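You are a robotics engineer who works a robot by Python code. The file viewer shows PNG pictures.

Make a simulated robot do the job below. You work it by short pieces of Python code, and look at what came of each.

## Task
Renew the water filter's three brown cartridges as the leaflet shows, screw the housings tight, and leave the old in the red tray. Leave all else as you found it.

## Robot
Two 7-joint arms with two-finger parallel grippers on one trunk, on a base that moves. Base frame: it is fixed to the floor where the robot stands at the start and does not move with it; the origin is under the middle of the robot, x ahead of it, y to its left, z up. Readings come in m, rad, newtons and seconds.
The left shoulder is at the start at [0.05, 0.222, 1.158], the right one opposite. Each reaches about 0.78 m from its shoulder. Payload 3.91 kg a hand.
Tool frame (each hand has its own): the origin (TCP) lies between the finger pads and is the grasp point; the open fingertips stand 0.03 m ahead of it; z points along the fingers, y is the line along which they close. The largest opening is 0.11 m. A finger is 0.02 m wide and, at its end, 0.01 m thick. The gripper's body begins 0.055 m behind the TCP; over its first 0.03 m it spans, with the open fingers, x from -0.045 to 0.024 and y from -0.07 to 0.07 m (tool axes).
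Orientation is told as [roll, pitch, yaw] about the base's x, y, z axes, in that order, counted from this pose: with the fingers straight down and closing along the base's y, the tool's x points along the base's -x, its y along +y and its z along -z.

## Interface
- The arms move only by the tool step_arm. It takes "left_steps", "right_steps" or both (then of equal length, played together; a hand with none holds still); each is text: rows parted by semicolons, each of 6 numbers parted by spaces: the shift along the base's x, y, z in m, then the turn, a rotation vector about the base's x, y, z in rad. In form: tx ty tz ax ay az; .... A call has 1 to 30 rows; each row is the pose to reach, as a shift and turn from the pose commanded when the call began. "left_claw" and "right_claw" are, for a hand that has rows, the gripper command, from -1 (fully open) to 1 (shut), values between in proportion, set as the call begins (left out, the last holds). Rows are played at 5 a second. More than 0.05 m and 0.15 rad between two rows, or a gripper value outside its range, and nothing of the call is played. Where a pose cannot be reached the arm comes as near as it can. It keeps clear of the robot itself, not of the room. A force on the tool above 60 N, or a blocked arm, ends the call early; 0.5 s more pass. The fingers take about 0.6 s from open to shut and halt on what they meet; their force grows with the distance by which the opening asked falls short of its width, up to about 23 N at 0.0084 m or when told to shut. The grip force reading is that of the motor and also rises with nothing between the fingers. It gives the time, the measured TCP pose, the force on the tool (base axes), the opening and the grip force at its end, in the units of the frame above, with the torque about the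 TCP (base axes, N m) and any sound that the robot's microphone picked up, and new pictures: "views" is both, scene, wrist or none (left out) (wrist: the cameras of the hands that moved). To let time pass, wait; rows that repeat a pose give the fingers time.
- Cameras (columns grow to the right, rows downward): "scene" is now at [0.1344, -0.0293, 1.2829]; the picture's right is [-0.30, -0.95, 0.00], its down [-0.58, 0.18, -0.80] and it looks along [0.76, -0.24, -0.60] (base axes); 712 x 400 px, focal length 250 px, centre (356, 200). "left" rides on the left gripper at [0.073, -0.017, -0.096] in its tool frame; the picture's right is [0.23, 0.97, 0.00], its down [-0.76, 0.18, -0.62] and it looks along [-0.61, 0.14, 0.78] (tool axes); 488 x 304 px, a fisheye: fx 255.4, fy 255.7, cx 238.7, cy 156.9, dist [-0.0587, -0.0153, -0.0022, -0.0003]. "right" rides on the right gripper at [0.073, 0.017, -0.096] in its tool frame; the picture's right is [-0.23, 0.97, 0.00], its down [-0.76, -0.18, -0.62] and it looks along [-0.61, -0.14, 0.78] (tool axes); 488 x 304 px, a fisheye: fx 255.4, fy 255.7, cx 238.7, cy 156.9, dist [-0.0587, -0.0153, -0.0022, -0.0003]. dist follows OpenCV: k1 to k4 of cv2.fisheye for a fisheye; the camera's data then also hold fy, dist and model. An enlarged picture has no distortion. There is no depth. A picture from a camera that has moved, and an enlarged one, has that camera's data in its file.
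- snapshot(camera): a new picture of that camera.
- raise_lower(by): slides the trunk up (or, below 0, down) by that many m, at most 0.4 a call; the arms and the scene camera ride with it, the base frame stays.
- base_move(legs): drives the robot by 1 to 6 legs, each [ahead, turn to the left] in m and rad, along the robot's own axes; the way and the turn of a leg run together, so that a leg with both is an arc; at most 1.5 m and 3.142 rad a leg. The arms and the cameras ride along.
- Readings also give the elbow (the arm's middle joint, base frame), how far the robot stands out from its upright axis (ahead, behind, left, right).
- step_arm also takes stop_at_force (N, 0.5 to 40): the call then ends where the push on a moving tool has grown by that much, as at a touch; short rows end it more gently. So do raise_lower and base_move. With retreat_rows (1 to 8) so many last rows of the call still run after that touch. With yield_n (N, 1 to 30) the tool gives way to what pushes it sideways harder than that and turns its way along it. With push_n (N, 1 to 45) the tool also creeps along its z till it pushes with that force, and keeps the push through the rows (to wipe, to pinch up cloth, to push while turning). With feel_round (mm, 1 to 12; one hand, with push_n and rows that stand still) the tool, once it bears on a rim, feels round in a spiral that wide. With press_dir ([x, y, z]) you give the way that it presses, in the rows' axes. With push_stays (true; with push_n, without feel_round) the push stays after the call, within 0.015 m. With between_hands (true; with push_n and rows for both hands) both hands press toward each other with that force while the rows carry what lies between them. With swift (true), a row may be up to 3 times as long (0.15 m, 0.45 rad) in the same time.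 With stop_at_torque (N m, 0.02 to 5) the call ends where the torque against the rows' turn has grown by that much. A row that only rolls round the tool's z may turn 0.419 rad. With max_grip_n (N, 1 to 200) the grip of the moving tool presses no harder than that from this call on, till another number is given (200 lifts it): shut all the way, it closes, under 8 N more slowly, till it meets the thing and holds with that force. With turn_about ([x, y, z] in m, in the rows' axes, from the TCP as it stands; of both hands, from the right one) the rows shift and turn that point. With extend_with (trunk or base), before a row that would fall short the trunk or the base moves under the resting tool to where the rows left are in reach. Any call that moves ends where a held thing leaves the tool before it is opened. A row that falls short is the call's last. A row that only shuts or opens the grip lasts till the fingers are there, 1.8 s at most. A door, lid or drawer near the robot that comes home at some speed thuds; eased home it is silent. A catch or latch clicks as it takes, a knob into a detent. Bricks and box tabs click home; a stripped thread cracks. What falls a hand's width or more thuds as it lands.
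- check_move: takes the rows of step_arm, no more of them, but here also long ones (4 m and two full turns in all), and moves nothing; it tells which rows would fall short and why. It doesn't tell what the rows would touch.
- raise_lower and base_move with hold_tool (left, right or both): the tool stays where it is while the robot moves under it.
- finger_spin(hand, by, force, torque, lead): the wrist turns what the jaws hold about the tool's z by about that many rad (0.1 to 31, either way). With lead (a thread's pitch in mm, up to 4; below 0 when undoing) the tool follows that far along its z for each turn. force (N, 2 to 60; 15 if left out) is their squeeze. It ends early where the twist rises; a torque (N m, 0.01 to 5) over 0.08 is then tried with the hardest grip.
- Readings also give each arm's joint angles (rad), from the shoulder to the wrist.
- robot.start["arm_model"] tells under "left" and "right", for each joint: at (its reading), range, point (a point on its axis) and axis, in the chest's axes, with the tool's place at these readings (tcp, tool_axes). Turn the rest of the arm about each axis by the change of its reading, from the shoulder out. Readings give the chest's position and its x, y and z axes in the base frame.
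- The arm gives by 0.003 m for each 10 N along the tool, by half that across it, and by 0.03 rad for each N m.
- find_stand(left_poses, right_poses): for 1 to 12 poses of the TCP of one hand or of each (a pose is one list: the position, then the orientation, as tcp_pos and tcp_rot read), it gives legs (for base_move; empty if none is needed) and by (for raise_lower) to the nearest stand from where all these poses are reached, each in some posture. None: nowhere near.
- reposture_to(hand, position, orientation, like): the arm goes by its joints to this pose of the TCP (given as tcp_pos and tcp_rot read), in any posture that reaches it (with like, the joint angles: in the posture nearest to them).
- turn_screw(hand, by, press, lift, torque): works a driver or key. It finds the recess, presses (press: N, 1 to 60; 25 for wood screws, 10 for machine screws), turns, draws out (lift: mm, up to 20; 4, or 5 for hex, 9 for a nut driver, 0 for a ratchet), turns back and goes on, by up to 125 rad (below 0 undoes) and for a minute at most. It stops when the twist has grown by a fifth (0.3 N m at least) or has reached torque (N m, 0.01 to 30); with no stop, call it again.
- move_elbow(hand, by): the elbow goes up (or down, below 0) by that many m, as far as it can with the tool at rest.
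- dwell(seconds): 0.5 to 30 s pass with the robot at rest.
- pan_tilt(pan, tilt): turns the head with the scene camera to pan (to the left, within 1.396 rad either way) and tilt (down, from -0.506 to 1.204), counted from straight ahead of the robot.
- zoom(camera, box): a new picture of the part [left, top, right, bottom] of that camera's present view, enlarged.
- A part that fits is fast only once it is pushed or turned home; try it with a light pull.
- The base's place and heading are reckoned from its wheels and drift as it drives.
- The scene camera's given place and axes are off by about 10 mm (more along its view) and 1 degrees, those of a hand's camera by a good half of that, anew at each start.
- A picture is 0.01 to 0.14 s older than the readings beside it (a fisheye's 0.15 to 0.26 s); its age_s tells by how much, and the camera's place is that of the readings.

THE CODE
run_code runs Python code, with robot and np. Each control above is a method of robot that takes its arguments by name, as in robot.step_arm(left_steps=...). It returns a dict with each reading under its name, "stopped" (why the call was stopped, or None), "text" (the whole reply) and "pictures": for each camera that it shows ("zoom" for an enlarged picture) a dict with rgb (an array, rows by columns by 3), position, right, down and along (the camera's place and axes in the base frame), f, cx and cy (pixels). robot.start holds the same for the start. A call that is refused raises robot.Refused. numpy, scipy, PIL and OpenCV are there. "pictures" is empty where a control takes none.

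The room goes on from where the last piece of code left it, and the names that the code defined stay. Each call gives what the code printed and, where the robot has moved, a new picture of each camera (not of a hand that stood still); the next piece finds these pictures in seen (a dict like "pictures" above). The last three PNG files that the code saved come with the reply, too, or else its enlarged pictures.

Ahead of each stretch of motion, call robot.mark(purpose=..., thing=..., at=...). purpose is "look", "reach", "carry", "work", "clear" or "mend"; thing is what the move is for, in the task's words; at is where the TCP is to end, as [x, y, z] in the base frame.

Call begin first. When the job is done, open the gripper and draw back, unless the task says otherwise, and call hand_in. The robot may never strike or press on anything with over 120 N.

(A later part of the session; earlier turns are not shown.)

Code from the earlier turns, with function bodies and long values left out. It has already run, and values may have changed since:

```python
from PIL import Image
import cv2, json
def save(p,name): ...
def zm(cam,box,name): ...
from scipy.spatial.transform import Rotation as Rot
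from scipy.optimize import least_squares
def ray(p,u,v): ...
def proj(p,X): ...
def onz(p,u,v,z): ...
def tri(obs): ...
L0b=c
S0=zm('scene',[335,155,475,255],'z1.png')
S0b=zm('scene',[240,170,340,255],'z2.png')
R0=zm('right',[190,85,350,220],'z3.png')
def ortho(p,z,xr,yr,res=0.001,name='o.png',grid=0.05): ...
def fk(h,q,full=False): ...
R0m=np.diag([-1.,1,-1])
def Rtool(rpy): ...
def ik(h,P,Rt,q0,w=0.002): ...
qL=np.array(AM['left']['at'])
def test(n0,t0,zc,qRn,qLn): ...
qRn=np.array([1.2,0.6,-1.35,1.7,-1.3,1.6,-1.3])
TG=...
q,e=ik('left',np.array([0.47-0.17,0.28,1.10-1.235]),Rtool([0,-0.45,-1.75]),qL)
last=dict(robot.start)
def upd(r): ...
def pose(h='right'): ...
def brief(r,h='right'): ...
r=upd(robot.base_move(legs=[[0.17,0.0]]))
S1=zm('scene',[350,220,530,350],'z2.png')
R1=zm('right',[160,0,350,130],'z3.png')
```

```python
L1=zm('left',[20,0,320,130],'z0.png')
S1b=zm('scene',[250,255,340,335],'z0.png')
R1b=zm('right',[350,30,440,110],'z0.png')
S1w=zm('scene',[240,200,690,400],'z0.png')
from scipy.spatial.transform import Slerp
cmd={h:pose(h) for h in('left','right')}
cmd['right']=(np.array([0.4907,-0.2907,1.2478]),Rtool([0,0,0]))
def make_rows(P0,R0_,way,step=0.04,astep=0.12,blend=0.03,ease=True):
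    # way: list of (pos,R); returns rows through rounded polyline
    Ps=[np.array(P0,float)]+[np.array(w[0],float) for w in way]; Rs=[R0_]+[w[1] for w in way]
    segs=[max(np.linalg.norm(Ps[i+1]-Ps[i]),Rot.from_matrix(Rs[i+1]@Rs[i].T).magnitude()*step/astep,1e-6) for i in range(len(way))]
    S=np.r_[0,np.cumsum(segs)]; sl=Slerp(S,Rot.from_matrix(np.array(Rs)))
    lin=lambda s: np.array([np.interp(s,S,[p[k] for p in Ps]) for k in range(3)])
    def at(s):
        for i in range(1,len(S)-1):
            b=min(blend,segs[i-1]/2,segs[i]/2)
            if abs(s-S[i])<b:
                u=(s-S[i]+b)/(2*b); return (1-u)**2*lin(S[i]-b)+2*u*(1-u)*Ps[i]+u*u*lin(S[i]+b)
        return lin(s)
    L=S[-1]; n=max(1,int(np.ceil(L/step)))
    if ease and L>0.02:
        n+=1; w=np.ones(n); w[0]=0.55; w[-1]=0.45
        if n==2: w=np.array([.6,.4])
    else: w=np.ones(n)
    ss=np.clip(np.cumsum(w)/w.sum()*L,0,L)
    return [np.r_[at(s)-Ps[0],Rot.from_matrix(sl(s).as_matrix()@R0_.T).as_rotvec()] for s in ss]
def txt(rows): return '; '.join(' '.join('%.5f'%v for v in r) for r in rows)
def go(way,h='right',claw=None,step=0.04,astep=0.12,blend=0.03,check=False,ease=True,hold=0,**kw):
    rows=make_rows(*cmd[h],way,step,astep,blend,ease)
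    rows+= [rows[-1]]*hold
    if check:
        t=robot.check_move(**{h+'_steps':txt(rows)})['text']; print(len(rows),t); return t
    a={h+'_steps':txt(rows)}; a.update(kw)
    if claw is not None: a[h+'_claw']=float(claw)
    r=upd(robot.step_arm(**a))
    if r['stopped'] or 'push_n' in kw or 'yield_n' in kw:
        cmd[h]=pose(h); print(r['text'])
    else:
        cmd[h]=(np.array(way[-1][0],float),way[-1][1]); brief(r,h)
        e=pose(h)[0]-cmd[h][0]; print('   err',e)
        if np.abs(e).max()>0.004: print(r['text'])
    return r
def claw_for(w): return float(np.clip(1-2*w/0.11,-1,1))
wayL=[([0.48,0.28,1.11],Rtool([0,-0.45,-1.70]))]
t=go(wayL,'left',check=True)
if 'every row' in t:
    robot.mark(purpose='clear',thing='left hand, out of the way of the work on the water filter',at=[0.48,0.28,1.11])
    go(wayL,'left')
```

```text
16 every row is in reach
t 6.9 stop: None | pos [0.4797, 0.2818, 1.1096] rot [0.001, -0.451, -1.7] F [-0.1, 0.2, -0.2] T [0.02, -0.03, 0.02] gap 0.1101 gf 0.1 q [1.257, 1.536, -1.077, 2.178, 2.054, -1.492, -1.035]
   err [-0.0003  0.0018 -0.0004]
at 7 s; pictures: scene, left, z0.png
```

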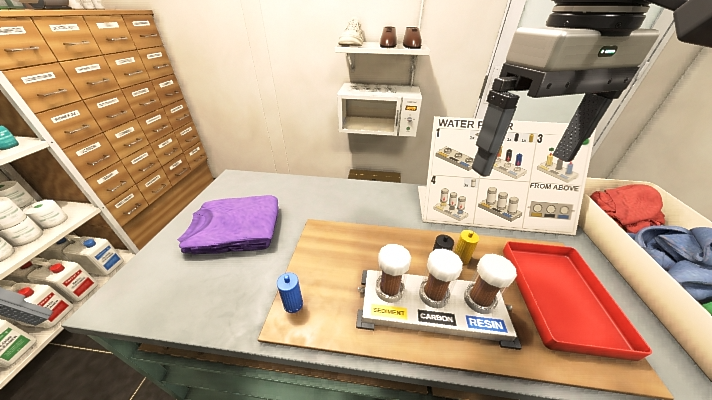

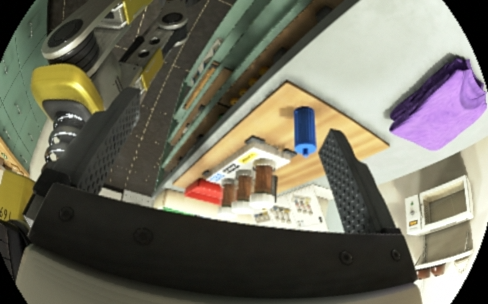

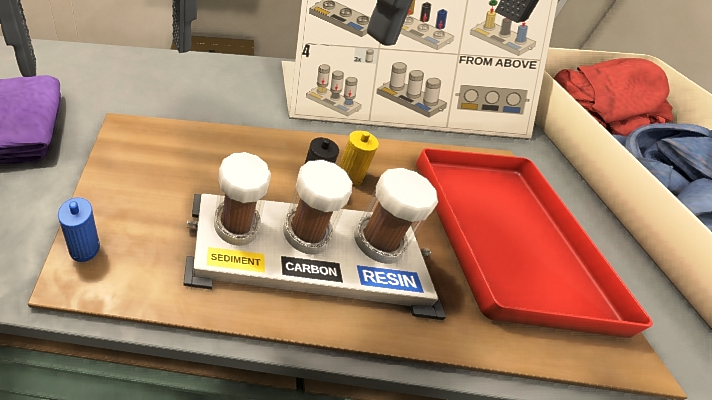

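```python
L2=zm('left',[212,135,297,220],'z1.png')
YAW=-0.43
RT=Rtool([0,0,YAW])
P=np.array([0.565,-0.189,1.10])
q,e=ik('right',P-np.array([0.171,0,1.234]),RT,qRn); print(q,e)
robot.mark(purpose='reach',thing='SEDIMENT housing',at=[0.568,-0.189,1.0])
r=upd(robot.reposture_to(hand='right',position=list(P),orientation=[0,0,YAW],like=[float(v) for v in q])); print(r['text'])
cmd['right']=(P,RT)
R2=zm('right',[60,0,400,215],'z2.png')
```

```text
[ 1.4814  0.8572 -1.2681  2.     -1.5259  1.8089 -1.5723] 8.818079956161406e-06
time: 10.5
left_tcp_pos: [0.4802, 0.2809, 1.1106]
left_tcp_rot: [-0.002, -0.45, -1.697]
left_force: [-0.6, -0.3, 0.4]
left_wrist_torque: [-0.01, 0.0, 0.0]
left_finger_gap: 0.1101
left_finger_force: 0.1
left_joint angles: [1.251, 1.536, -1.082, 2.18, 2.047, -1.487, -1.035]
left_elbow: [0.2547, 0.517, 1.2385]
right_tcp_pos: [0.5662, -0.1884, 1.0993]
right_tcp_rot: [-0.002, 0.006, -0.431]
right_force: [-0.5, -0.1, -0.6]
right_wrist_torque: [0.01, -0.01, -0.02]
right_finger_gap: 0.11
right_finger_force: 0.1
right_joint angles: [1.449, 0.85, -1.241, 1.995, -1.541, 1.822, -1.576]
right_elbow: [0.4288, -0.4326, 1.2204]
trunk travel left (down, up): [-0.476, 0.006]
robot x, y, heading: [0.1685, 0.0011, -0.006]
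stands out: [0.443, 0.293, 0.581, 0.5]
chest position: [0.1705, 0.0003, 1.2369]
chest axes: [[1.0, -0.0024, 0.0], [0.0024, 1.0, 0.0001], [0.0, -0.0001, 1.0]]
head pan, tilt: [-0.302, 0.649]
at 11 s; pictures: scene, right, z1.png, z2.png
```

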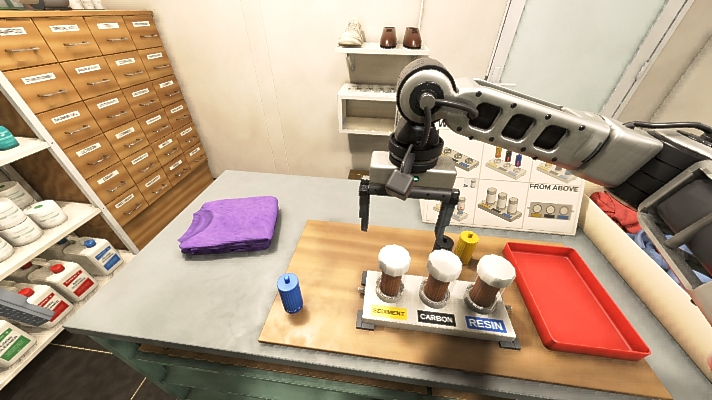

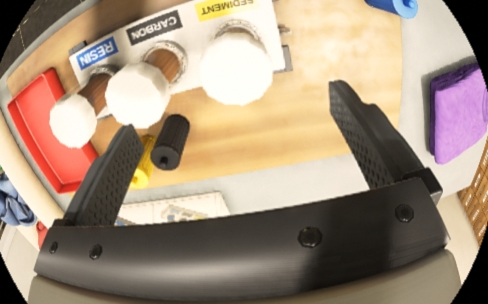

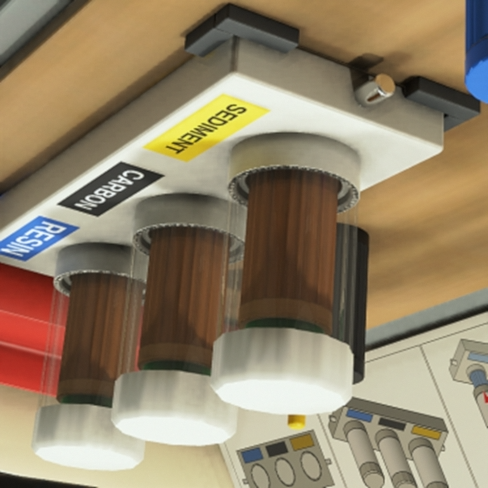

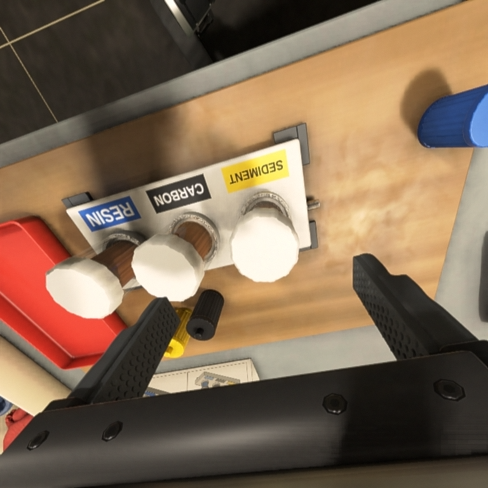

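```python
from scipy.ndimage import map_coordinates, gaussian_filter
R2a=zm('right',[180,0,290,110],'z1.png')
R2b=zm('right',[60,0,200,130],'z2.png')
def refine_quad(p,c,half=4,it=2):
    im=gaussian_filter(np.asarray(p['rgb']).astype(float),(0.7,0.7,0)); c=np.array(c,float)
    for _ in range(it):
        lines=[]
        for i in range(4):
            a,b=c[i],c[(i+1)%4]; d=(b-a)/np.linalg.norm(b-a); n=np.array([-d[1],d[0]])
            P=[]
            for s in np.linspace(.12,.88,20):
                m=a+(b-a)*s; o=np.arange(-half,half+.01,.25); xy=m+o[:,None]*n
                if xy.min()<1 or xy[:,0].max()>im.shape[1]-2 or xy[:,1].max()>im.shape[0]-2: continue
                pr=np.stack([map_coordinates(im[...,k],[xy[:,1],xy[:,0]],order=1) for k in range(3)],1)
                g=np.linalg.norm(np.gradient(pr,axis=0),axis=1); j=np.argmax(g*np.exp(-(o/half)**2*0.5))
                w=np.clip(g-0.5*g[j],0,None)*(np.abs(o-o[j])<1.6)
                P.append(m+n*(w@o)/w.sum())
            P=np.array(P)
            if len(P)<5: lines.append((a,d)); continue
            v=cv2.fitLine(P.astype(np.float32),cv2.DIST_HUBER,0.3,0.01,0.01).ravel(); lines.append((v[2:].astype(float),v[:2].astype(float)))
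        for i in range(4):
            (a,d),(b,e)=lines[i-1],lines[i]; t=np.linalg.solve(np.array([d,-e]).T,b-a); c[i]=a+d*t[0]
        half=max(2,half/2)
    return c
# corner order: front-left, front-right, back-right, back-left (as seen by the robot)
Q={('S0',0):[(123,285),(248,297),(247,268),(128,257)],('S0',1):[(284,299),(412,312),(409,284),(285,272)],('S0',2):[(446,314),(583,329),(574,300),(448,288)],
('S1',0):[(142,292),(256,305),(254,270),(145,257)],('S1',1):[(289,310),(408,326),(401,289),(286,274)],('S1',2):[(442,330),(565,345),(551,306),(434,291)],
('R0',1):[(328,155),(214,135),(205,170),(316,188)],('R0',2):[(180,129),(60,107),(55,143),(172,164)],
('R1',0):[(407,184),(319,165),(310,200),(395,218)],('R1',1):[(294,157),(202,135),(195,172),(285,193)],('R1',2):[(174,129),(76,105),(75,144),(169,166)],
('L2',0):[(222,95),(143,147),(187,161),(269,110)],('L2',1):[(121,162),(57,204),(99,216),(165,176)],
('R2',0):[(285,149),(221,169),(229,193),(289,175)],('R2',1):[(202,174),(146,191),(157,214),(210,198)],('R2',2):[(130,195),(78,211),(92,231),(141,217)]}
PIC=dict(S0=S0,S1=S1,R0=R0,R1=R1,L2=L2,R2=R2,R2a=R2a,R2b=R2b,L1=L1,S0b=S0b,S1b=S1b,L0b=L0b,R1b=R1b)
def xfer(pa,pb,uv):
    return np.array([proj(pb,np.add(*ray(pa,*x)))[0] for x in uv])
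Q[('R2a',0)]=xfer(R2,R2a,Q.pop(('R2',0))); Q[('R2b',1)]=xfer(R2,R2b,Q.pop(('R2',1))); Q[('R2b',2)]=xfer(R2,R2b,Q.pop(('R2',2)))
QR={}
for k,c in Q.items():
    QR[k]=refine_quad(PIC[k[0]],c,half=3 if k[0][:2]!='R2' else 5); print(k,np.round(QR[k]-np.array(c),1).tolist())
save(L1,'z3.png')
```

```text
('S0', 0) [[-1.6, -0.3], [-1.8, -0.5], [1.6, -0.0], [-0.2, -0.5]]
('S0', 1) [[-0.8, 1.1], [-0.1, 0.6], [-0.3, -1.2], [-1.1, -0.9]]
('S0', 2) [[3.5, 2.3], [-0.6, 0.0], [-0.5, -1.9], [-2.8, -1.9]]
('S1', 0) [[-0.5, -0.6], [-0.4, 0.9], [-0.0, -0.7], [-0.6, -1.3]]
('S1', 1) [[0.2, 0.2], [-0.5, -0.8], [-1.1, -1.9], [0.5, -0.9]]
('S1', 2) [[0.3, -0.4], [-0.1, 0.3], [0.1, -0.4], [-0.5, 0.2]]
('R0', 1) [[0.2, 0.3], [-0.1, -0.4], [-1.3, -1.0], [-1.7, 0.3]]
('R0', 2) [[-0.1, -0.6], [-0.6, -0.4], [-0.7, -0.1], [-1.1, -0.7]]
('R1', 0) [[0.1, -0.0], [1.0, -1.8], [-0.6, -1.8], [-1.5, -0.4]]
('R1', 1) [[-0.2, -0.0], [-0.4, -0.1], [0.2, 0.1], [-0.8, -0.6]]
('R1', 2) [[-0.0, -0.6], [0.0, -0.2], [-0.6, 0.4], [-0.4, 0.0]]
('L2', 0) [[0.5, -2.2], [-1.6, -0.0], [-0.6, 0.6], [1.8, -0.1]]
('L2', 1) [[-0.6, -1.0], [-0.9, -0.1], [-1.6, 0.3], [-0.4, -1.0]]
('R2a', 0) [[-0.0, -2.2], [-2.5, -3.7], [-4.1, 1.0], [0.2, 4.0]]
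('R2b', 1) [[1.4, -1.4], [-2.0, -0.5], [-1.6, -1.2], [2.4, -0.2]]
('R2b', 2) [[-1.8, 1.0], [-1.4, 0.4], [-1.0, 1.4], [0.3, 1.4]]
at 11 s; pictures: z1.png, z2.png, z3.png
```

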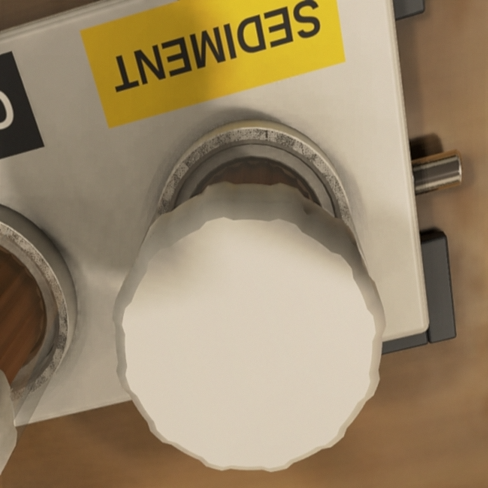

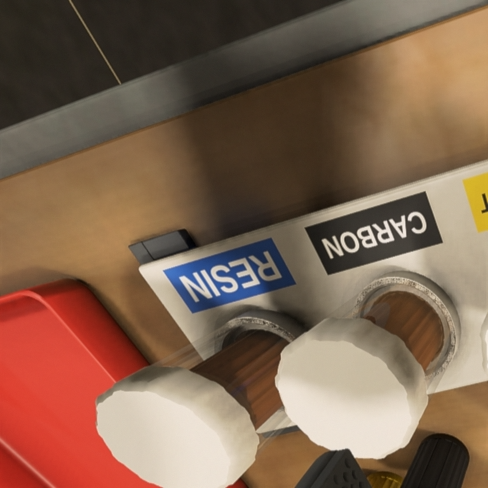

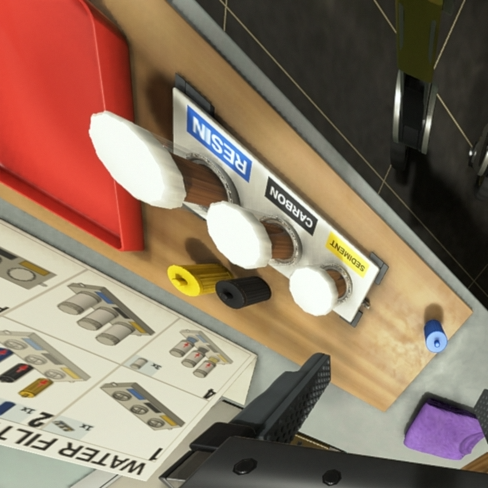

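```python
PIC['R2']=R2
Q2={('R2',0):[(285,149),(221,169),(229,193),(289,175)],('L1',2):[(252,162),(187,104),(187,134),(247,183)],('L1',1):[(318,218),(269,177),(264,195),(310,234)],('L1',0):[(362,266),(330,234),(325,245),(356,277)]}
for k,c in Q2.items():
    QR[k]=refine_quad(PIC[k[0]],c,half=3); print(k,np.round(QR[k]-np.array(c),1).tolist())
OBS=[]  # (pic name, landmark name, u, v, sigma)
for (pn,i),c in QR.items():
    for j in range(4):
        if pn=='R2a' and j<2: continue
        OBS.append((pn,'lab%d%d'%(i,j),c[j][0],c[j][1],0.6))
OBS+=[('S0','yel',488,43,2),('R0','yel',75,415,2),('S1','yel',452,37,2),('R1','yel',97,393,2),('L2','yel',296,424,2),
('S0','blk',398,53,2),('R0','blk',168,407,2),('S1','blk',375,50,2),('R1','blk',171,381,2),
('S0b','blue',284,100,2),('L0b','blue',219,306,2),('L1','blue',438,342,1.5)]
CAMOF=lambda pn:{'S':'scene','R':'right','L':'left'}[pn[0]]
import re
VIEW=lambda pn: re.match(r'[SRL]\d+',pn).group(0)
CAL={c:np.zeros(6) for c in('scene','right','left')}
def corr(p,c6,v6=None,drift=None):
    Rm=np.array([p['right'],p['down'],p['along']],float).T
    U,_,Vt=np.linalg.svd(Rm); Rm=U@Vt
    pos=np.array(p['position'],float)+Rm@c6[:3]; Rm=Rm@Rot.from_rotvec(c6[3:]).as_matrix()
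    if v6 is not None: pos=pos+v6[:3]; Rm=Rot.from_rotvec(v6[3:]).as_matrix()@Rm
    if drift is not None:
        D=Rot.from_rotvec([0,0,drift[2]]).as_matrix(); pos=D@pos+[drift[0],drift[1],0]; Rm=D@Rm
    q=dict(p); q.update(position=pos,right=Rm[:,0],down=Rm[:,1],along=Rm[:,2]); return q
EXTRA=[]
def BA(verbose=True):
    global CAL,VW,LM,DRIFT,COV
    views=sorted({VIEW(o[0]) for o in OBS}); lms=sorted({o[1] for o in OBS if not o[1].startswith('lab')})
    x0=[np.zeros(18),np.zeros(3),np.zeros(6*len(views)),[0.475,-0.245,0.897,-0.43,0.09,0.07,0.025]]
    for l in lms: x0.append(tri([(PIC[o[0]],o[2],o[3]) for o in OBS if o[1]==l])[0])
    x0=np.concatenate(x0); cams=['scene','right','left']
    def unpack(x):
        cal={c:x[6*i:6*i+6] for i,c in enumerate(cams)}; dr=x[18:21]; k=21
        vw={v:x[k+6*i:k+6*i+6] for i,v in enumerate(views)}; k+=6*len(views)
        f=x[k:k+7]; k+=7
        lm={l:x[k+3*i:k+3*i+3] for i,l in enumerate(lms)}
        n=np.array([np.cos(f[3]),np.sin(f[3]),0]); t=np.array([-n[1],n[0],0])
        for i in range(3):
            for j,(a,b) in enumerate([(-1,1),(-1,-1),(1,-1),(1,1)]):
                lm['lab%d%d'%(i,j)]=f[:3]+t*((1-i)*f[4]+b*f[5]/2)+n*a*f[6]/2
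        lm['_f']=f
        return cal,dr,vw,lm
    names=sorted({o[0] for o in OBS})
    def res(x):
        cal,dr,vw,lm=unpack(x); out=[]
        pc={pn:corr(PIC[pn],cal[CAMOF(pn)],vw[VIEW(pn)],dr if VIEW(pn)[1:]=='0' else None) for pn in names}
        for pn,l,u,v,s in OBS: out.append((proj(pc[pn],lm[l])[0]+PIXOFF-[u,v])/s)
        out+= [cal['scene']/np.array([.005,.005,.009,.01,.01,.01]),cal['right']/np.array([.003,.003,.005,.006,.006,.006]),cal['left']/np.array([.003,.003,.005,.006,.006,.006]),dr/np.array([.002,.002,.003])]
        out+= [vw[v]/np.array([.0007]*3+[.0013]*3) for v in views]
        for fn in EXTRA: out.append(fn(cal,vw,lm))
        return np.concatenate(out)
    s=least_squares(res,x0,x_scale=0.002,loss='soft_l1',f_scale=2.0)
    CAL,DRIFT,VW,LM=unpack(s.x); sd=np.sqrt(np.diag(np.linalg.inv(s.jac.T@s.jac))); c2,d2,v2,l2=unpack(sd)
    if verbose:
        print('cost',s.cost,'n',len(s.fun))
        for c in cams: print(c,CAL[c],'+-',c2[c])
        print('drift',DRIFT); print('filter',LM['_f'],l2['_f'])
        for l in lms: print(l,LM[l],l2[l])
        e=s.fun[:2*len(OBS)].reshape(-1,2)
        for pn in names: print(pn,'rms %.2f'%np.sqrt(np.mean([e[i]**2 for i,o in enumerate(OBS) if o[0]==pn])),VW[VIEW(pn)])
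PIXOFF=np.array([-0.5,-0.5])
BA()
```

```text
('R2', 0) [[-0.2, -0.5], [-0.6, -1.1], [-1.1, -0.2], [-0.2, 0.7]]
('L1', 2) [[-0.4, -0.9], [-0.0, 0.4], [-0.7, -3.3], [1.4, -0.6]]
('L1', 1) [[-0.5, 1.2], [-0.9, -1.2], [0.2, 0.6], [2.1, 1.5]]
('L1', 0) [[4.0, 2.2], [-1.6, 1.8], [0.6, -1.5], [-3.4, 0.5]]
cost 79.1778458669187 n 249
scene [-0.001   0.0001 -0.0042 -0.0062  0.0028 -0.0086] +- [0.0023 0.0029 0.0025 0.0045 0.004  0.0027]
right [ 0.0049  0.0019  0.0083 -0.0007 -0.0008 -0.0009] +- [0.0019 0.0019 0.0025 0.0037 0.0025 0.0031]
left [ 0.0021  0.0004  0.0008 -0.0059  0.0054 -0.0066] +- [0.0019 0.0021 0.0022 0.002  0.0035 0.0034]
drift [-0.0001  0.0008  0.0001]
filter [ 0.4853 -0.2479  0.8975 -0.4262  0.0901  0.0699  0.0237] [0.0015 0.0016 0.0026 0.0032 0.0004 0.0003 0.0001]
blk [ 0.613  -0.3356  0.9638] [0.0024 0.0022 0.0034]
blue [0.6014 0.01   0.9706] [0.0033 0.0015 0.0037]
yel [ 0.6092 -0.3982  0.9629] [0.0021 0.0023 0.0029]
L0b rms 0.41 [-0.0001 -0.0001 -0.0002 -0.0002  0.0003 -0.0001]
L1 rms 3.92 [ 0.0001  0.0002  0.0001  0.0003 -0.0001  0.0007]
L2 rms 0.25 [ 0.     -0.      0.0001 -0.0004 -0.     -0.0002]
R0 rms 0.23 [ 0.0001  0.0003 -0.0001  0.0004 -0.0002 -0.0001]
R1 rms 0.20 [-0.0006  0.0001  0.0001  0.0002  0.0008  0.0003]
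R2 rms 0.22 [ 0.0005 -0.0005 -0.0001 -0.0009 -0.0003 -0.0002]
R2a rms 0.48 [ 0.0005 -0.0005 -0.0001 -0.0009 -0.0003 -0.0002]
R2b rms 0.29 [ 0.0005 -0.0005 -0.0001 -0.0009 -0.0003 -0.0002]
S0 rms 0.23 [ 0.     -0.0001 -0.     -0.0001  0.0001 -0.    ]
S0b rms 0.46 [ 0.     -0.0001 -0.     -0.0001  0.0001 -0.    ]
S1 rms 0.18 [-0.      0.0001  0.      0.     -0.      0.0001]
at 11 s; pictures: none, as the robot has not moved
```

```python
OBS=[o for o in OBS if not(o[0]=='L1' and o[1].startswith('lab0'))]
BA(False)
def C(pn):
    p=PIC[pn]; v=VIEW(pn)
    return corr(p,CAL[CAMOF(pn)],VW.get(v),DRIFT if v[1:]=='0' else None)
def circ(c,r,n=72):
    a=np.linspace(0,2*np.pi,n,endpoint=False); return np.array(c)+r*np.stack([np.cos(a),np.sin(a),0*a],1)
def draw(pn,items,name=None,scale=2,crop=None):
    p=C(pn); im=cv2.resize(np.ascontiguousarray(p['rgb']).astype(np.uint8),None,fx=scale,fy=scale,interpolation=cv2.INTER_CUBIC)
    for pts,col in items:
        for u,v in (proj(p,pts)+PIXOFF+0.5)*scale-0.5:
            if abs(u)<5000 and abs(v)<5000: cv2.circle(im,(int(round(u*8)),int(round(v*8))),8,col,-1,cv2.LINE_AA,3)
    if crop: im=im[crop[1]*scale:crop[3]*scale,crop[0]*scale:crop[2]*scale]
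    if name: Image.fromarray(im).save(name)
    return im
def T(*obs): return tri([(C(pn),u+.5,v+.5) for pn,u,v in obs])
print(T(('R2a',251,343),('S1',217,104),('R1',369,301),('L2',283,396),('S0',202,66)))
print(T(('R2b',348,393),('S1',372,124),('R1',237,276),('L2',175,427),('S0',369,80)))
print(T(('R2b',170,443),('S1',535,141),('R1',96,249),('L2',89,455),('S0',542,94)))
f=LM['_f']; nn=np.array([np.cos(f[3]),np.sin(f[3]),0]); tt=np.array([-nn[1],nn[0],0]); print(f)
def items(off=0.048,zc=1.008,zr=0.911,rc=0.028,rr=0.0275):
    it=[]
    for i in range(3):
        c=f[:3]+nn*off+tt*(1-i)*0.09
        it+=[(circ([c[0],c[1],zc],rc),(255,0,0)),(circ([c[0],c[1],zr],rr),(0,255,0))]
    return it
draw('R2a',items(),'z1.png');draw('S1',items(),'z2.png');draw('L2',items(),'z3.png');
```

```text
(array([ 0.5658, -0.1854,  1.007 ]), [0.001842964436771477, 0.0014369077630042753, 0.001390788454753433, 0.001179637519971012, 0.0008147767340800322])
(array([ 0.5285, -0.2666,  1.0058]), [0.002854101606605755, 0.00027719849991070353, 0.0013639173982217619, 0.0009220644901358788, 0.001024208964065478])
(array([ 0.4924, -0.3495,  1.0054]), [0.0008745001910884489, 0.0009277550481408821, 0.0011913279147030013, 0.00020325953977673393, 0.000684323703420855])
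[ 0.4846 -0.2474  0.8983 -0.4252  0.0902  0.07    0.0238]
at 11 s; pictures: z1.png, z2.png, z3.png
```

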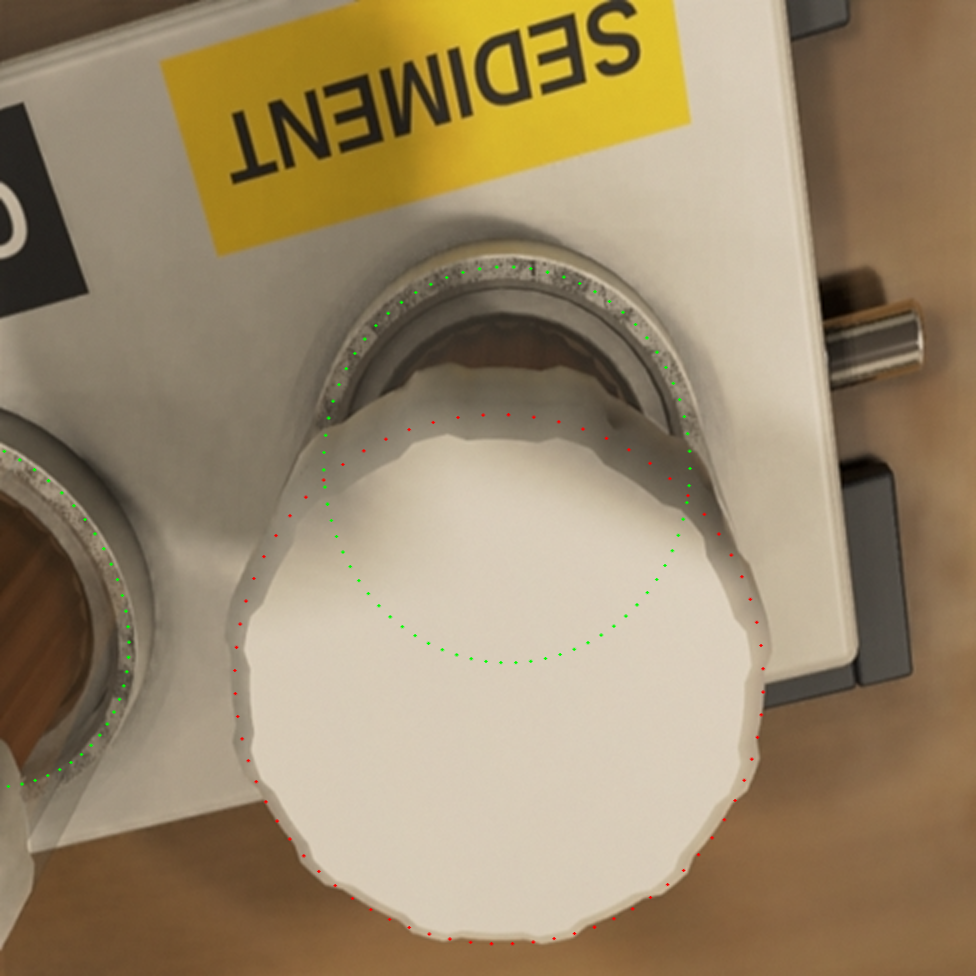

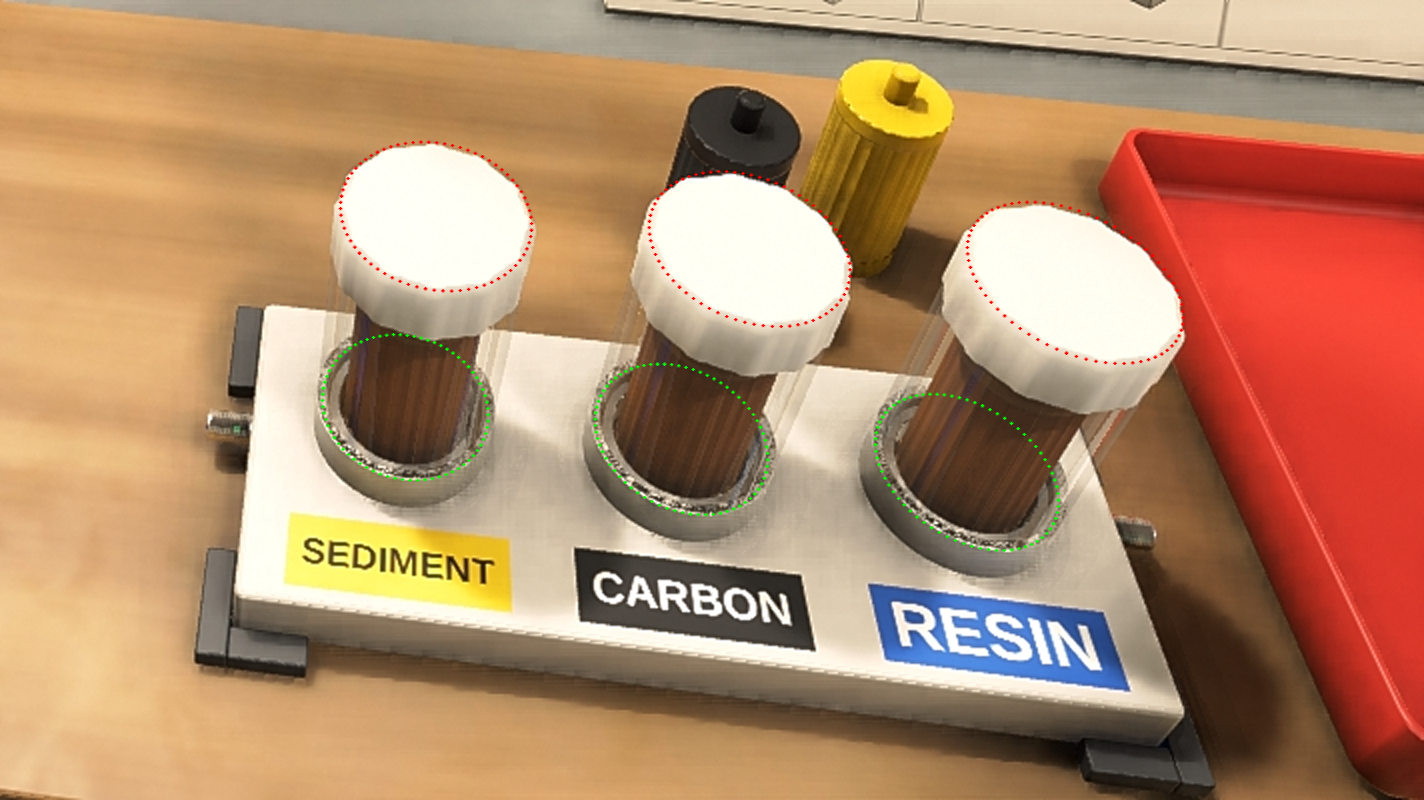

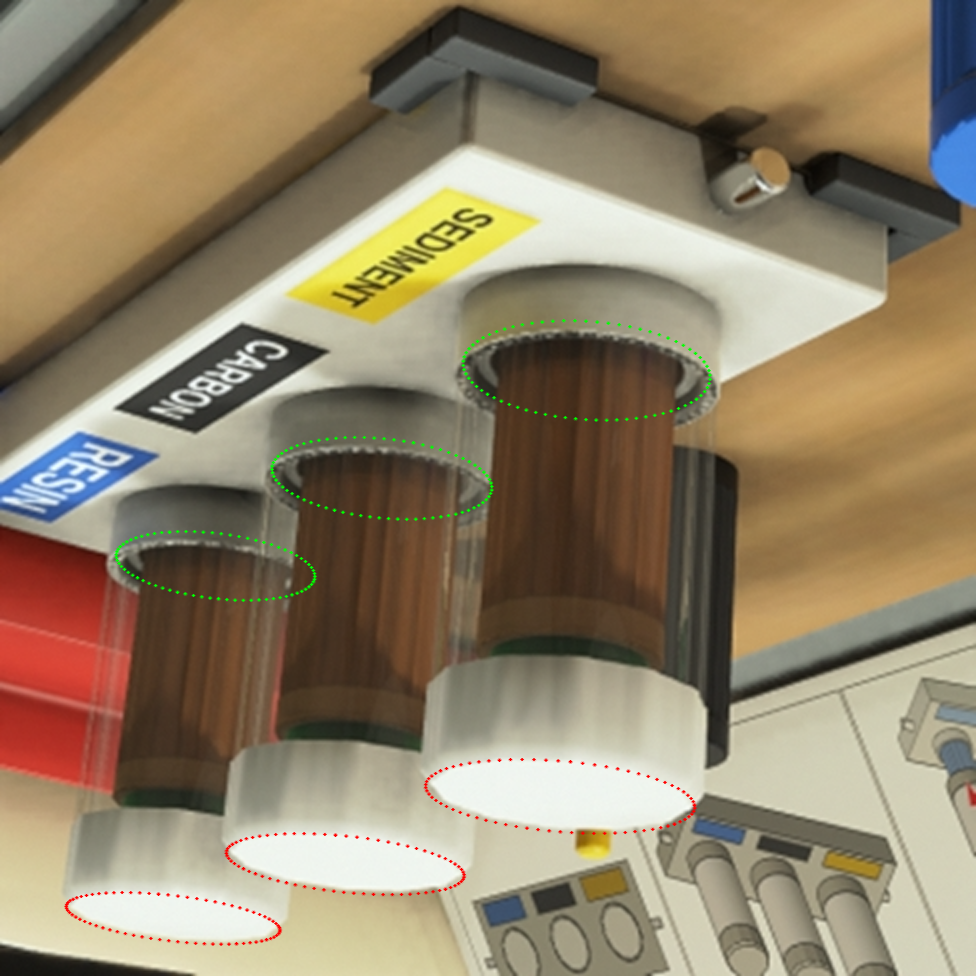

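```python
PIC['S2']=zm('scene',[345,170,535,345],'z0.png')
PIC['S2f']=zm('scene',[350,185,470,255],'z1.png')
PIC['R2f']=zm('right',[310,65,400,155],'z0.png')
PIC['R2g']=zm('right',[75,105,165,195],'z0.png')
Pt,Rt_=cmd['right']
def tool(pts,P=None,R=None):
    if P is None: P,R=cmd['right']
    return np.atleast_2d(pts)@R.T+P
def fingeritems(g=0.11):
    it=[]
    for s in(-1,1):
        y=s*g/2
        e=[[x,y,0.03] for x in np.linspace(-.01,.01,11)]+[[x,y,z] for x in(-.01,.01) for z in np.linspace(-.02,.03,26)]+[[x,y+s*d,0.03] for x in(-.01,.01) for d in np.linspace(0,.01,6)]
        it.append((tool(e),(255,0,0)))
    return it
draw('S2f',fingeritems(),'z1.png');draw('R2f',fingeritems(),'z2.png');draw('R2g',fingeritems(),'z3.png');
```

```text
at 11 s; pictures: z1.png, z2.png, z3.png
```

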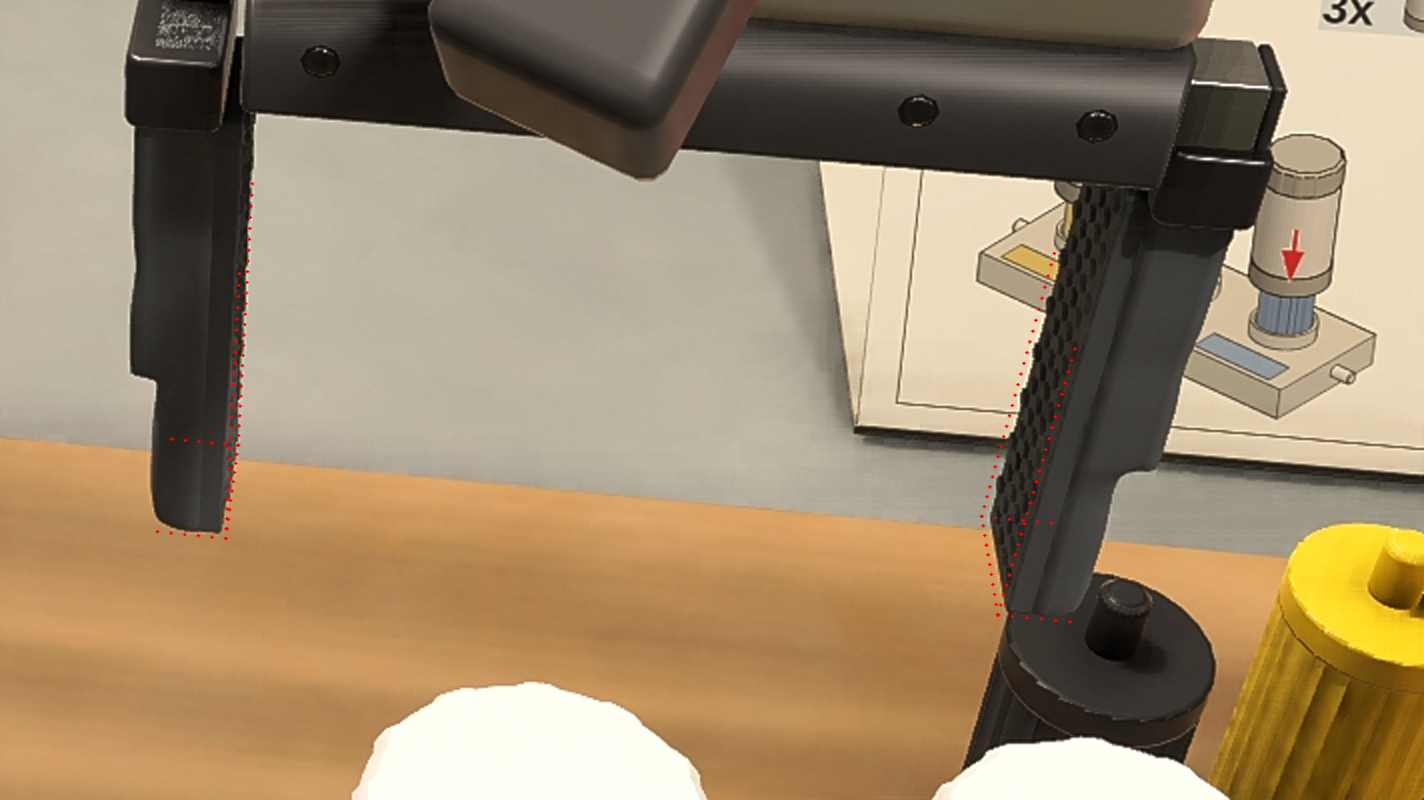

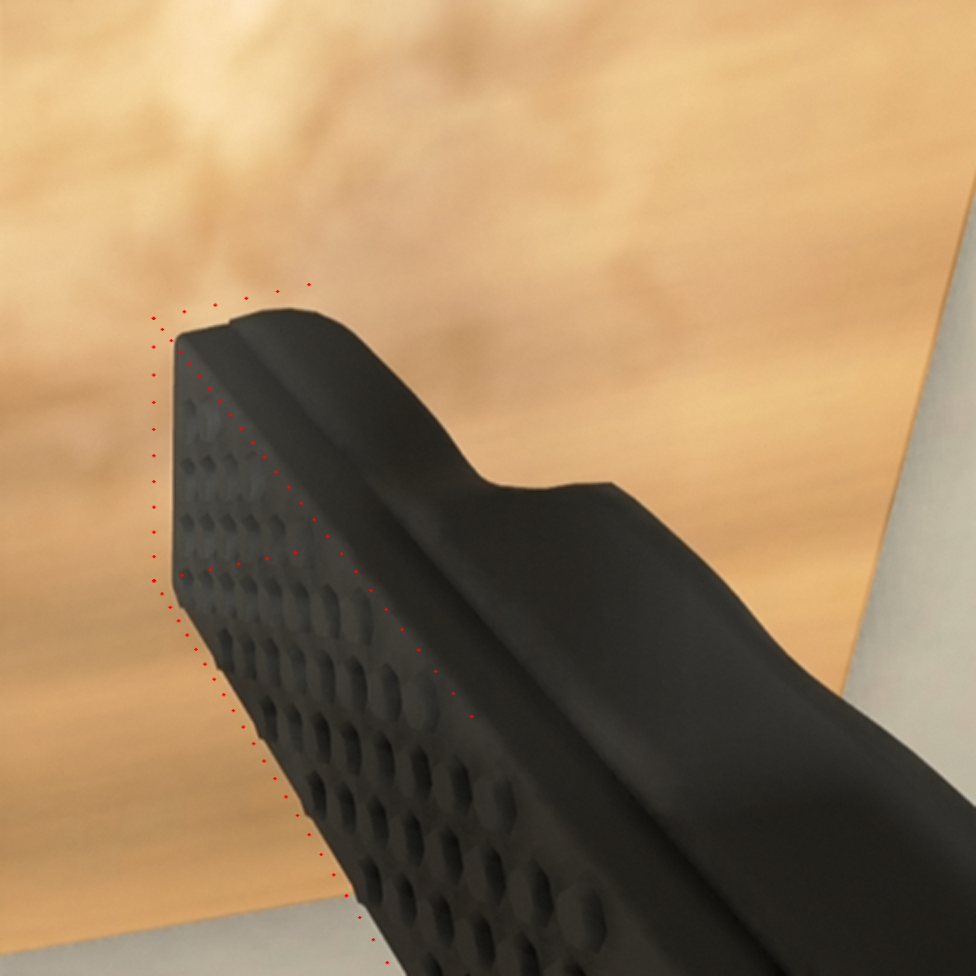

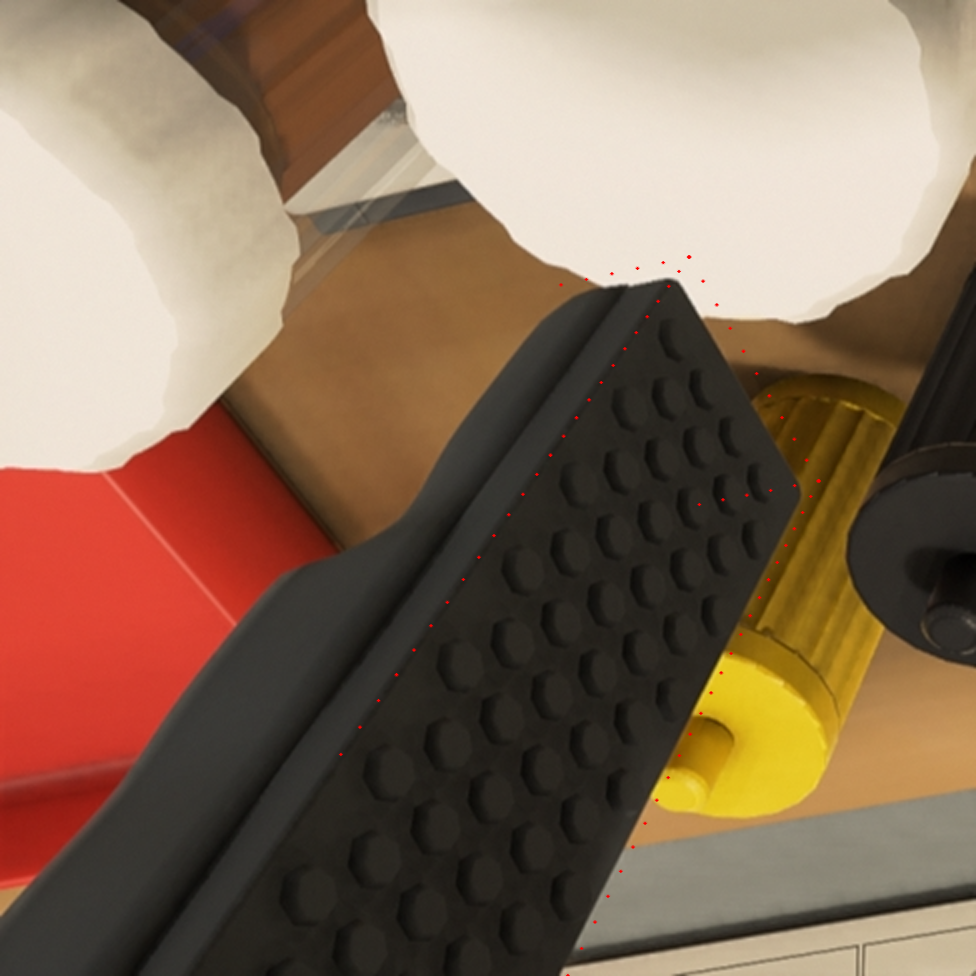

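```python
def mount(h):
    s=1 if h=='right' else -1; ya=0.2295*s; pi_=0.6725
    r=np.array([np.sin(ya),np.cos(ya),0]); fw=np.array([np.cos(ya),-np.sin(ya),0])
    al=fw*np.sin(pi_)+np.array([0,0,-np.cos(pi_)]); dn=np.cross(al,r)
    return np.array([0.073,0.017*s,-0.096]), R0m.T@np.stack([r,dn,al],1)
print(mount('right'))
def toolpose(p,v6=None,h='right'):
    q=corr(p,np.zeros(6),v6); Rc=np.stack([q['right'],q['down'],q['along']],1); mp,mR=mount(h)
    R=Rc@mR.T; return q['position']-R@mp,R
P_,R_=toolpose(R2); print(P_,Rot.from_matrix(R_@R0m.T).as_euler('xyz'))
for k,c in (((('S2'),0),xfer(S1,PIC['S2'],QR[('S1',0)])),(('S2',1),xfer(S1,PIC['S2'],QR[('S1',1)])),(('S2',2),xfer(S1,PIC['S2'],QR[('S1',2)]))):
    cc=refine_quad(PIC['S2'],c,half=2.5); print(np.round(cc-c,1).tolist())
    for j in range(4): OBS.append(('S2','lab%d%d'%(k[1],j),cc[j][0],cc[j][1],0.6))
FO=[('R2f',1,1,175,334,2.5),('R2f',-1,1,172,588,2.5),('R2g',1,-1,675,278,2.5),('R2g',-1,-1,802,490,2.5),('S2f',1,1,222,533,1.2),('S2f',1,-1,1009,613,1.2),('S2f',-1,-1,990,516,1.2)]
def fing(cal,vw,lm):
    P,R=toolpose(R2,vw['R2']); out=[]
    for pn,sx,sy,u,v,s in FO:
        X=P+R@np.array([sx*0.0097,sy*0.056,0.0295])
        out.append((proj(corr(PIC[pn],cal[CAMOF(pn)],vw[VIEW(pn)]),X)[0]-np.array([u,v])/2)/s)
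    out.append((P-np.array([0.5656,-0.1887,1.0997]))/0.0006)
    out.append([(lm['_f'][4]-0.09)/0.0001])
    return np.concatenate(out)
EXTRA=[fing]
BA()
print(fing(CAL,VW,LM))
def stations():
    f=LM['_f']; nn=np.array([np.cos(f[3]),np.sin(f[3]),0]); tt=np.array([-nn[1],nn[0],0])
    return [f[:3]+nn*0.048+tt*(1-i)*0.09 for i in range(3)]
ST=stations(); print(ST)
print(T(('R2a',251,343),('S1',217,104),('R1',369,301),('L2',283,396),('S0',202,66)))
```

```text
(array([ 0.073,  0.017, -0.096]), array([[-0.2275, -0.7618, -0.6066],
       [ 0.9738, -0.178 , -0.1417],
       [ 0.    , -0.6229,  0.7823]]))
[ 0.5669 -0.1892  1.0992] [ 0.0002  0.005  -0.4301]
[[-0.4, 0.6], [-0.7, 0.5], [-0.5, 0.7], [-0.3, 0.7]]
[[-0.5, 0.7], [-0.8, 0.5], [-0.8, 0.6], [-0.6, 0.7]]
[[-0.8, 0.6], [-1.0, 0.5], [-1.0, 0.5], [-0.8, 0.6]]
cost 15.424965073796713 n 289
scene [-0.0011 -0.0012 -0.0039 -0.0083  0.0008 -0.0102] +- [0.0013 0.0016 0.001  0.0034 0.0028 0.0018]
right [ 0.0056  0.0024  0.0087 -0.001   0.0009 -0.0032] +- [0.0004 0.0004 0.0004 0.0027 0.0021 0.0018]
left [ 0.0014 -0.0001  0.0017 -0.0073  0.0063 -0.006 ] +- [0.0015 0.0012 0.0013 0.002  0.0028 0.0027]
drift [-0.0001  0.0006  0.0002]
filter [ 0.4857 -0.2471  0.8982 -0.4233  0.09    0.0698  0.0237] [0.0007 0.0006 0.0006 0.002  0.0001 0.0001 0.0001]
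blk [ 0.6136 -0.3343  0.9642] [0.002  0.0013 0.0021]
blue [0.6023 0.0103 0.9701] [0.0033 0.0011 0.0027]
yel [ 0.6094 -0.3966  0.9637] [0.0014 0.0013 0.0013]
L0b rms 0.29 [-0.0001  0.0001 -0.0001  0.      0.0002  0.0001]
L1 rms 0.26 [ 0.0001 -0.0001  0.     -0.0001 -0.0001 -0.0001]
L2 rms 0.21 [ 0.0001 -0.0001  0.0001 -0.0004  0.      0.0004]
R0 rms 0.19 [ 0.0001  0.0002 -0.      0.0003 -0.0001 -0.0001]
R1 rms 0.23 [-0.0008  0.0002  0.0002  0.0004  0.0011  0.0004]
R2 rms 0.20 [-0.0004  0.0002  0.0002 -0.0008 -0.0002 -0.0001]
R2a rms 0.46 [-0.0004  0.0002  0.0002 -0.0008 -0.0002 -0.0001]
R2b rms 0.30 [-0.0004  0.0002  0.0002 -0.0008 -0.0002 -0.0001]
S0 rms 0.22 [ 0.0001 -0.0002  0.     -0.0003  0.     -0.0002]
S0b rms 0.18 [ 0.0001 -0.0002  0.     -0.0003  0.     -0.0002]
S1 rms 0.19 [-0.      0.0001 -0.0001  0.0001  0.0001  0.0002]
S2 rms 0.16 [-0.      0.0001  0.0002  0.0001  0.0001  0.0001]
[-0.3566 -0.0376 -0.1833 -0.0316  0.1847 -0.535   0.1749  0.2758 -0.4662
 -0.0197 -0.3807 -0.5707  0.9199  0.091   1.521  -0.6648 -0.4209  0.0331]
[array([ 0.5664, -0.1847,  0.8982]), array([ 0.5295, -0.2668,  0.8982]), array([ 0.4925, -0.3489,  0.8982])]
(array([ 0.5666, -0.1851,  1.0067]), [0.0019219515720260247, 0.0015355658932108612, 0.0014181926108350323, 0.0012154999679876936, 0.0008198255738758949])
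at 11 s; pictures: none, as the robot has not moved
```

```python
ZG=0.998
RG=Rtool([0,0,-1.2])
def xyz(c,z): return np.array([c[0],c[1],z])
robot.mark(purpose='reach',thing='SEDIMENT housing',at=list(xyz(ST[0],ZG)))
r=go([(xyz(ST[0],1.045),Rtool([0,0,-1.1])),(xyz(ST[0],ZG),RG)],claw=claw_for(0.074),blend=0.015,astep=0.14)
PIC['R3']=zm('right',[130,0,370,215],'z1.png')
PIC['S3']=zm('scene',[350,220,530,350],'z2.png')
cap=lambda c:[(circ(xyz(c,1.0075),0.028),(255,0,0)),(circ(xyz(c,0.914),0.029),(0,255,0))]
draw('R3',cap(ST[0])+fingeritems(last['right_finger_gap']),'z1.png');
```

```text
t 12.3 stop: None | pos [0.5673, -0.185, 0.9989] rot [-0.001, 0.002, -1.199] F [0.2, 0.1, -0.6] T [0.04, 0.04, 0.04] gap 0.0742 gf 0.0 q [1.307, 0.86, -1.415, 1.995, -1.742, 1.599, -0.827]
   err [ 0.0009 -0.0003  0.0009]
at 12 s; pictures: scene, right, z2.png, z1.png
```

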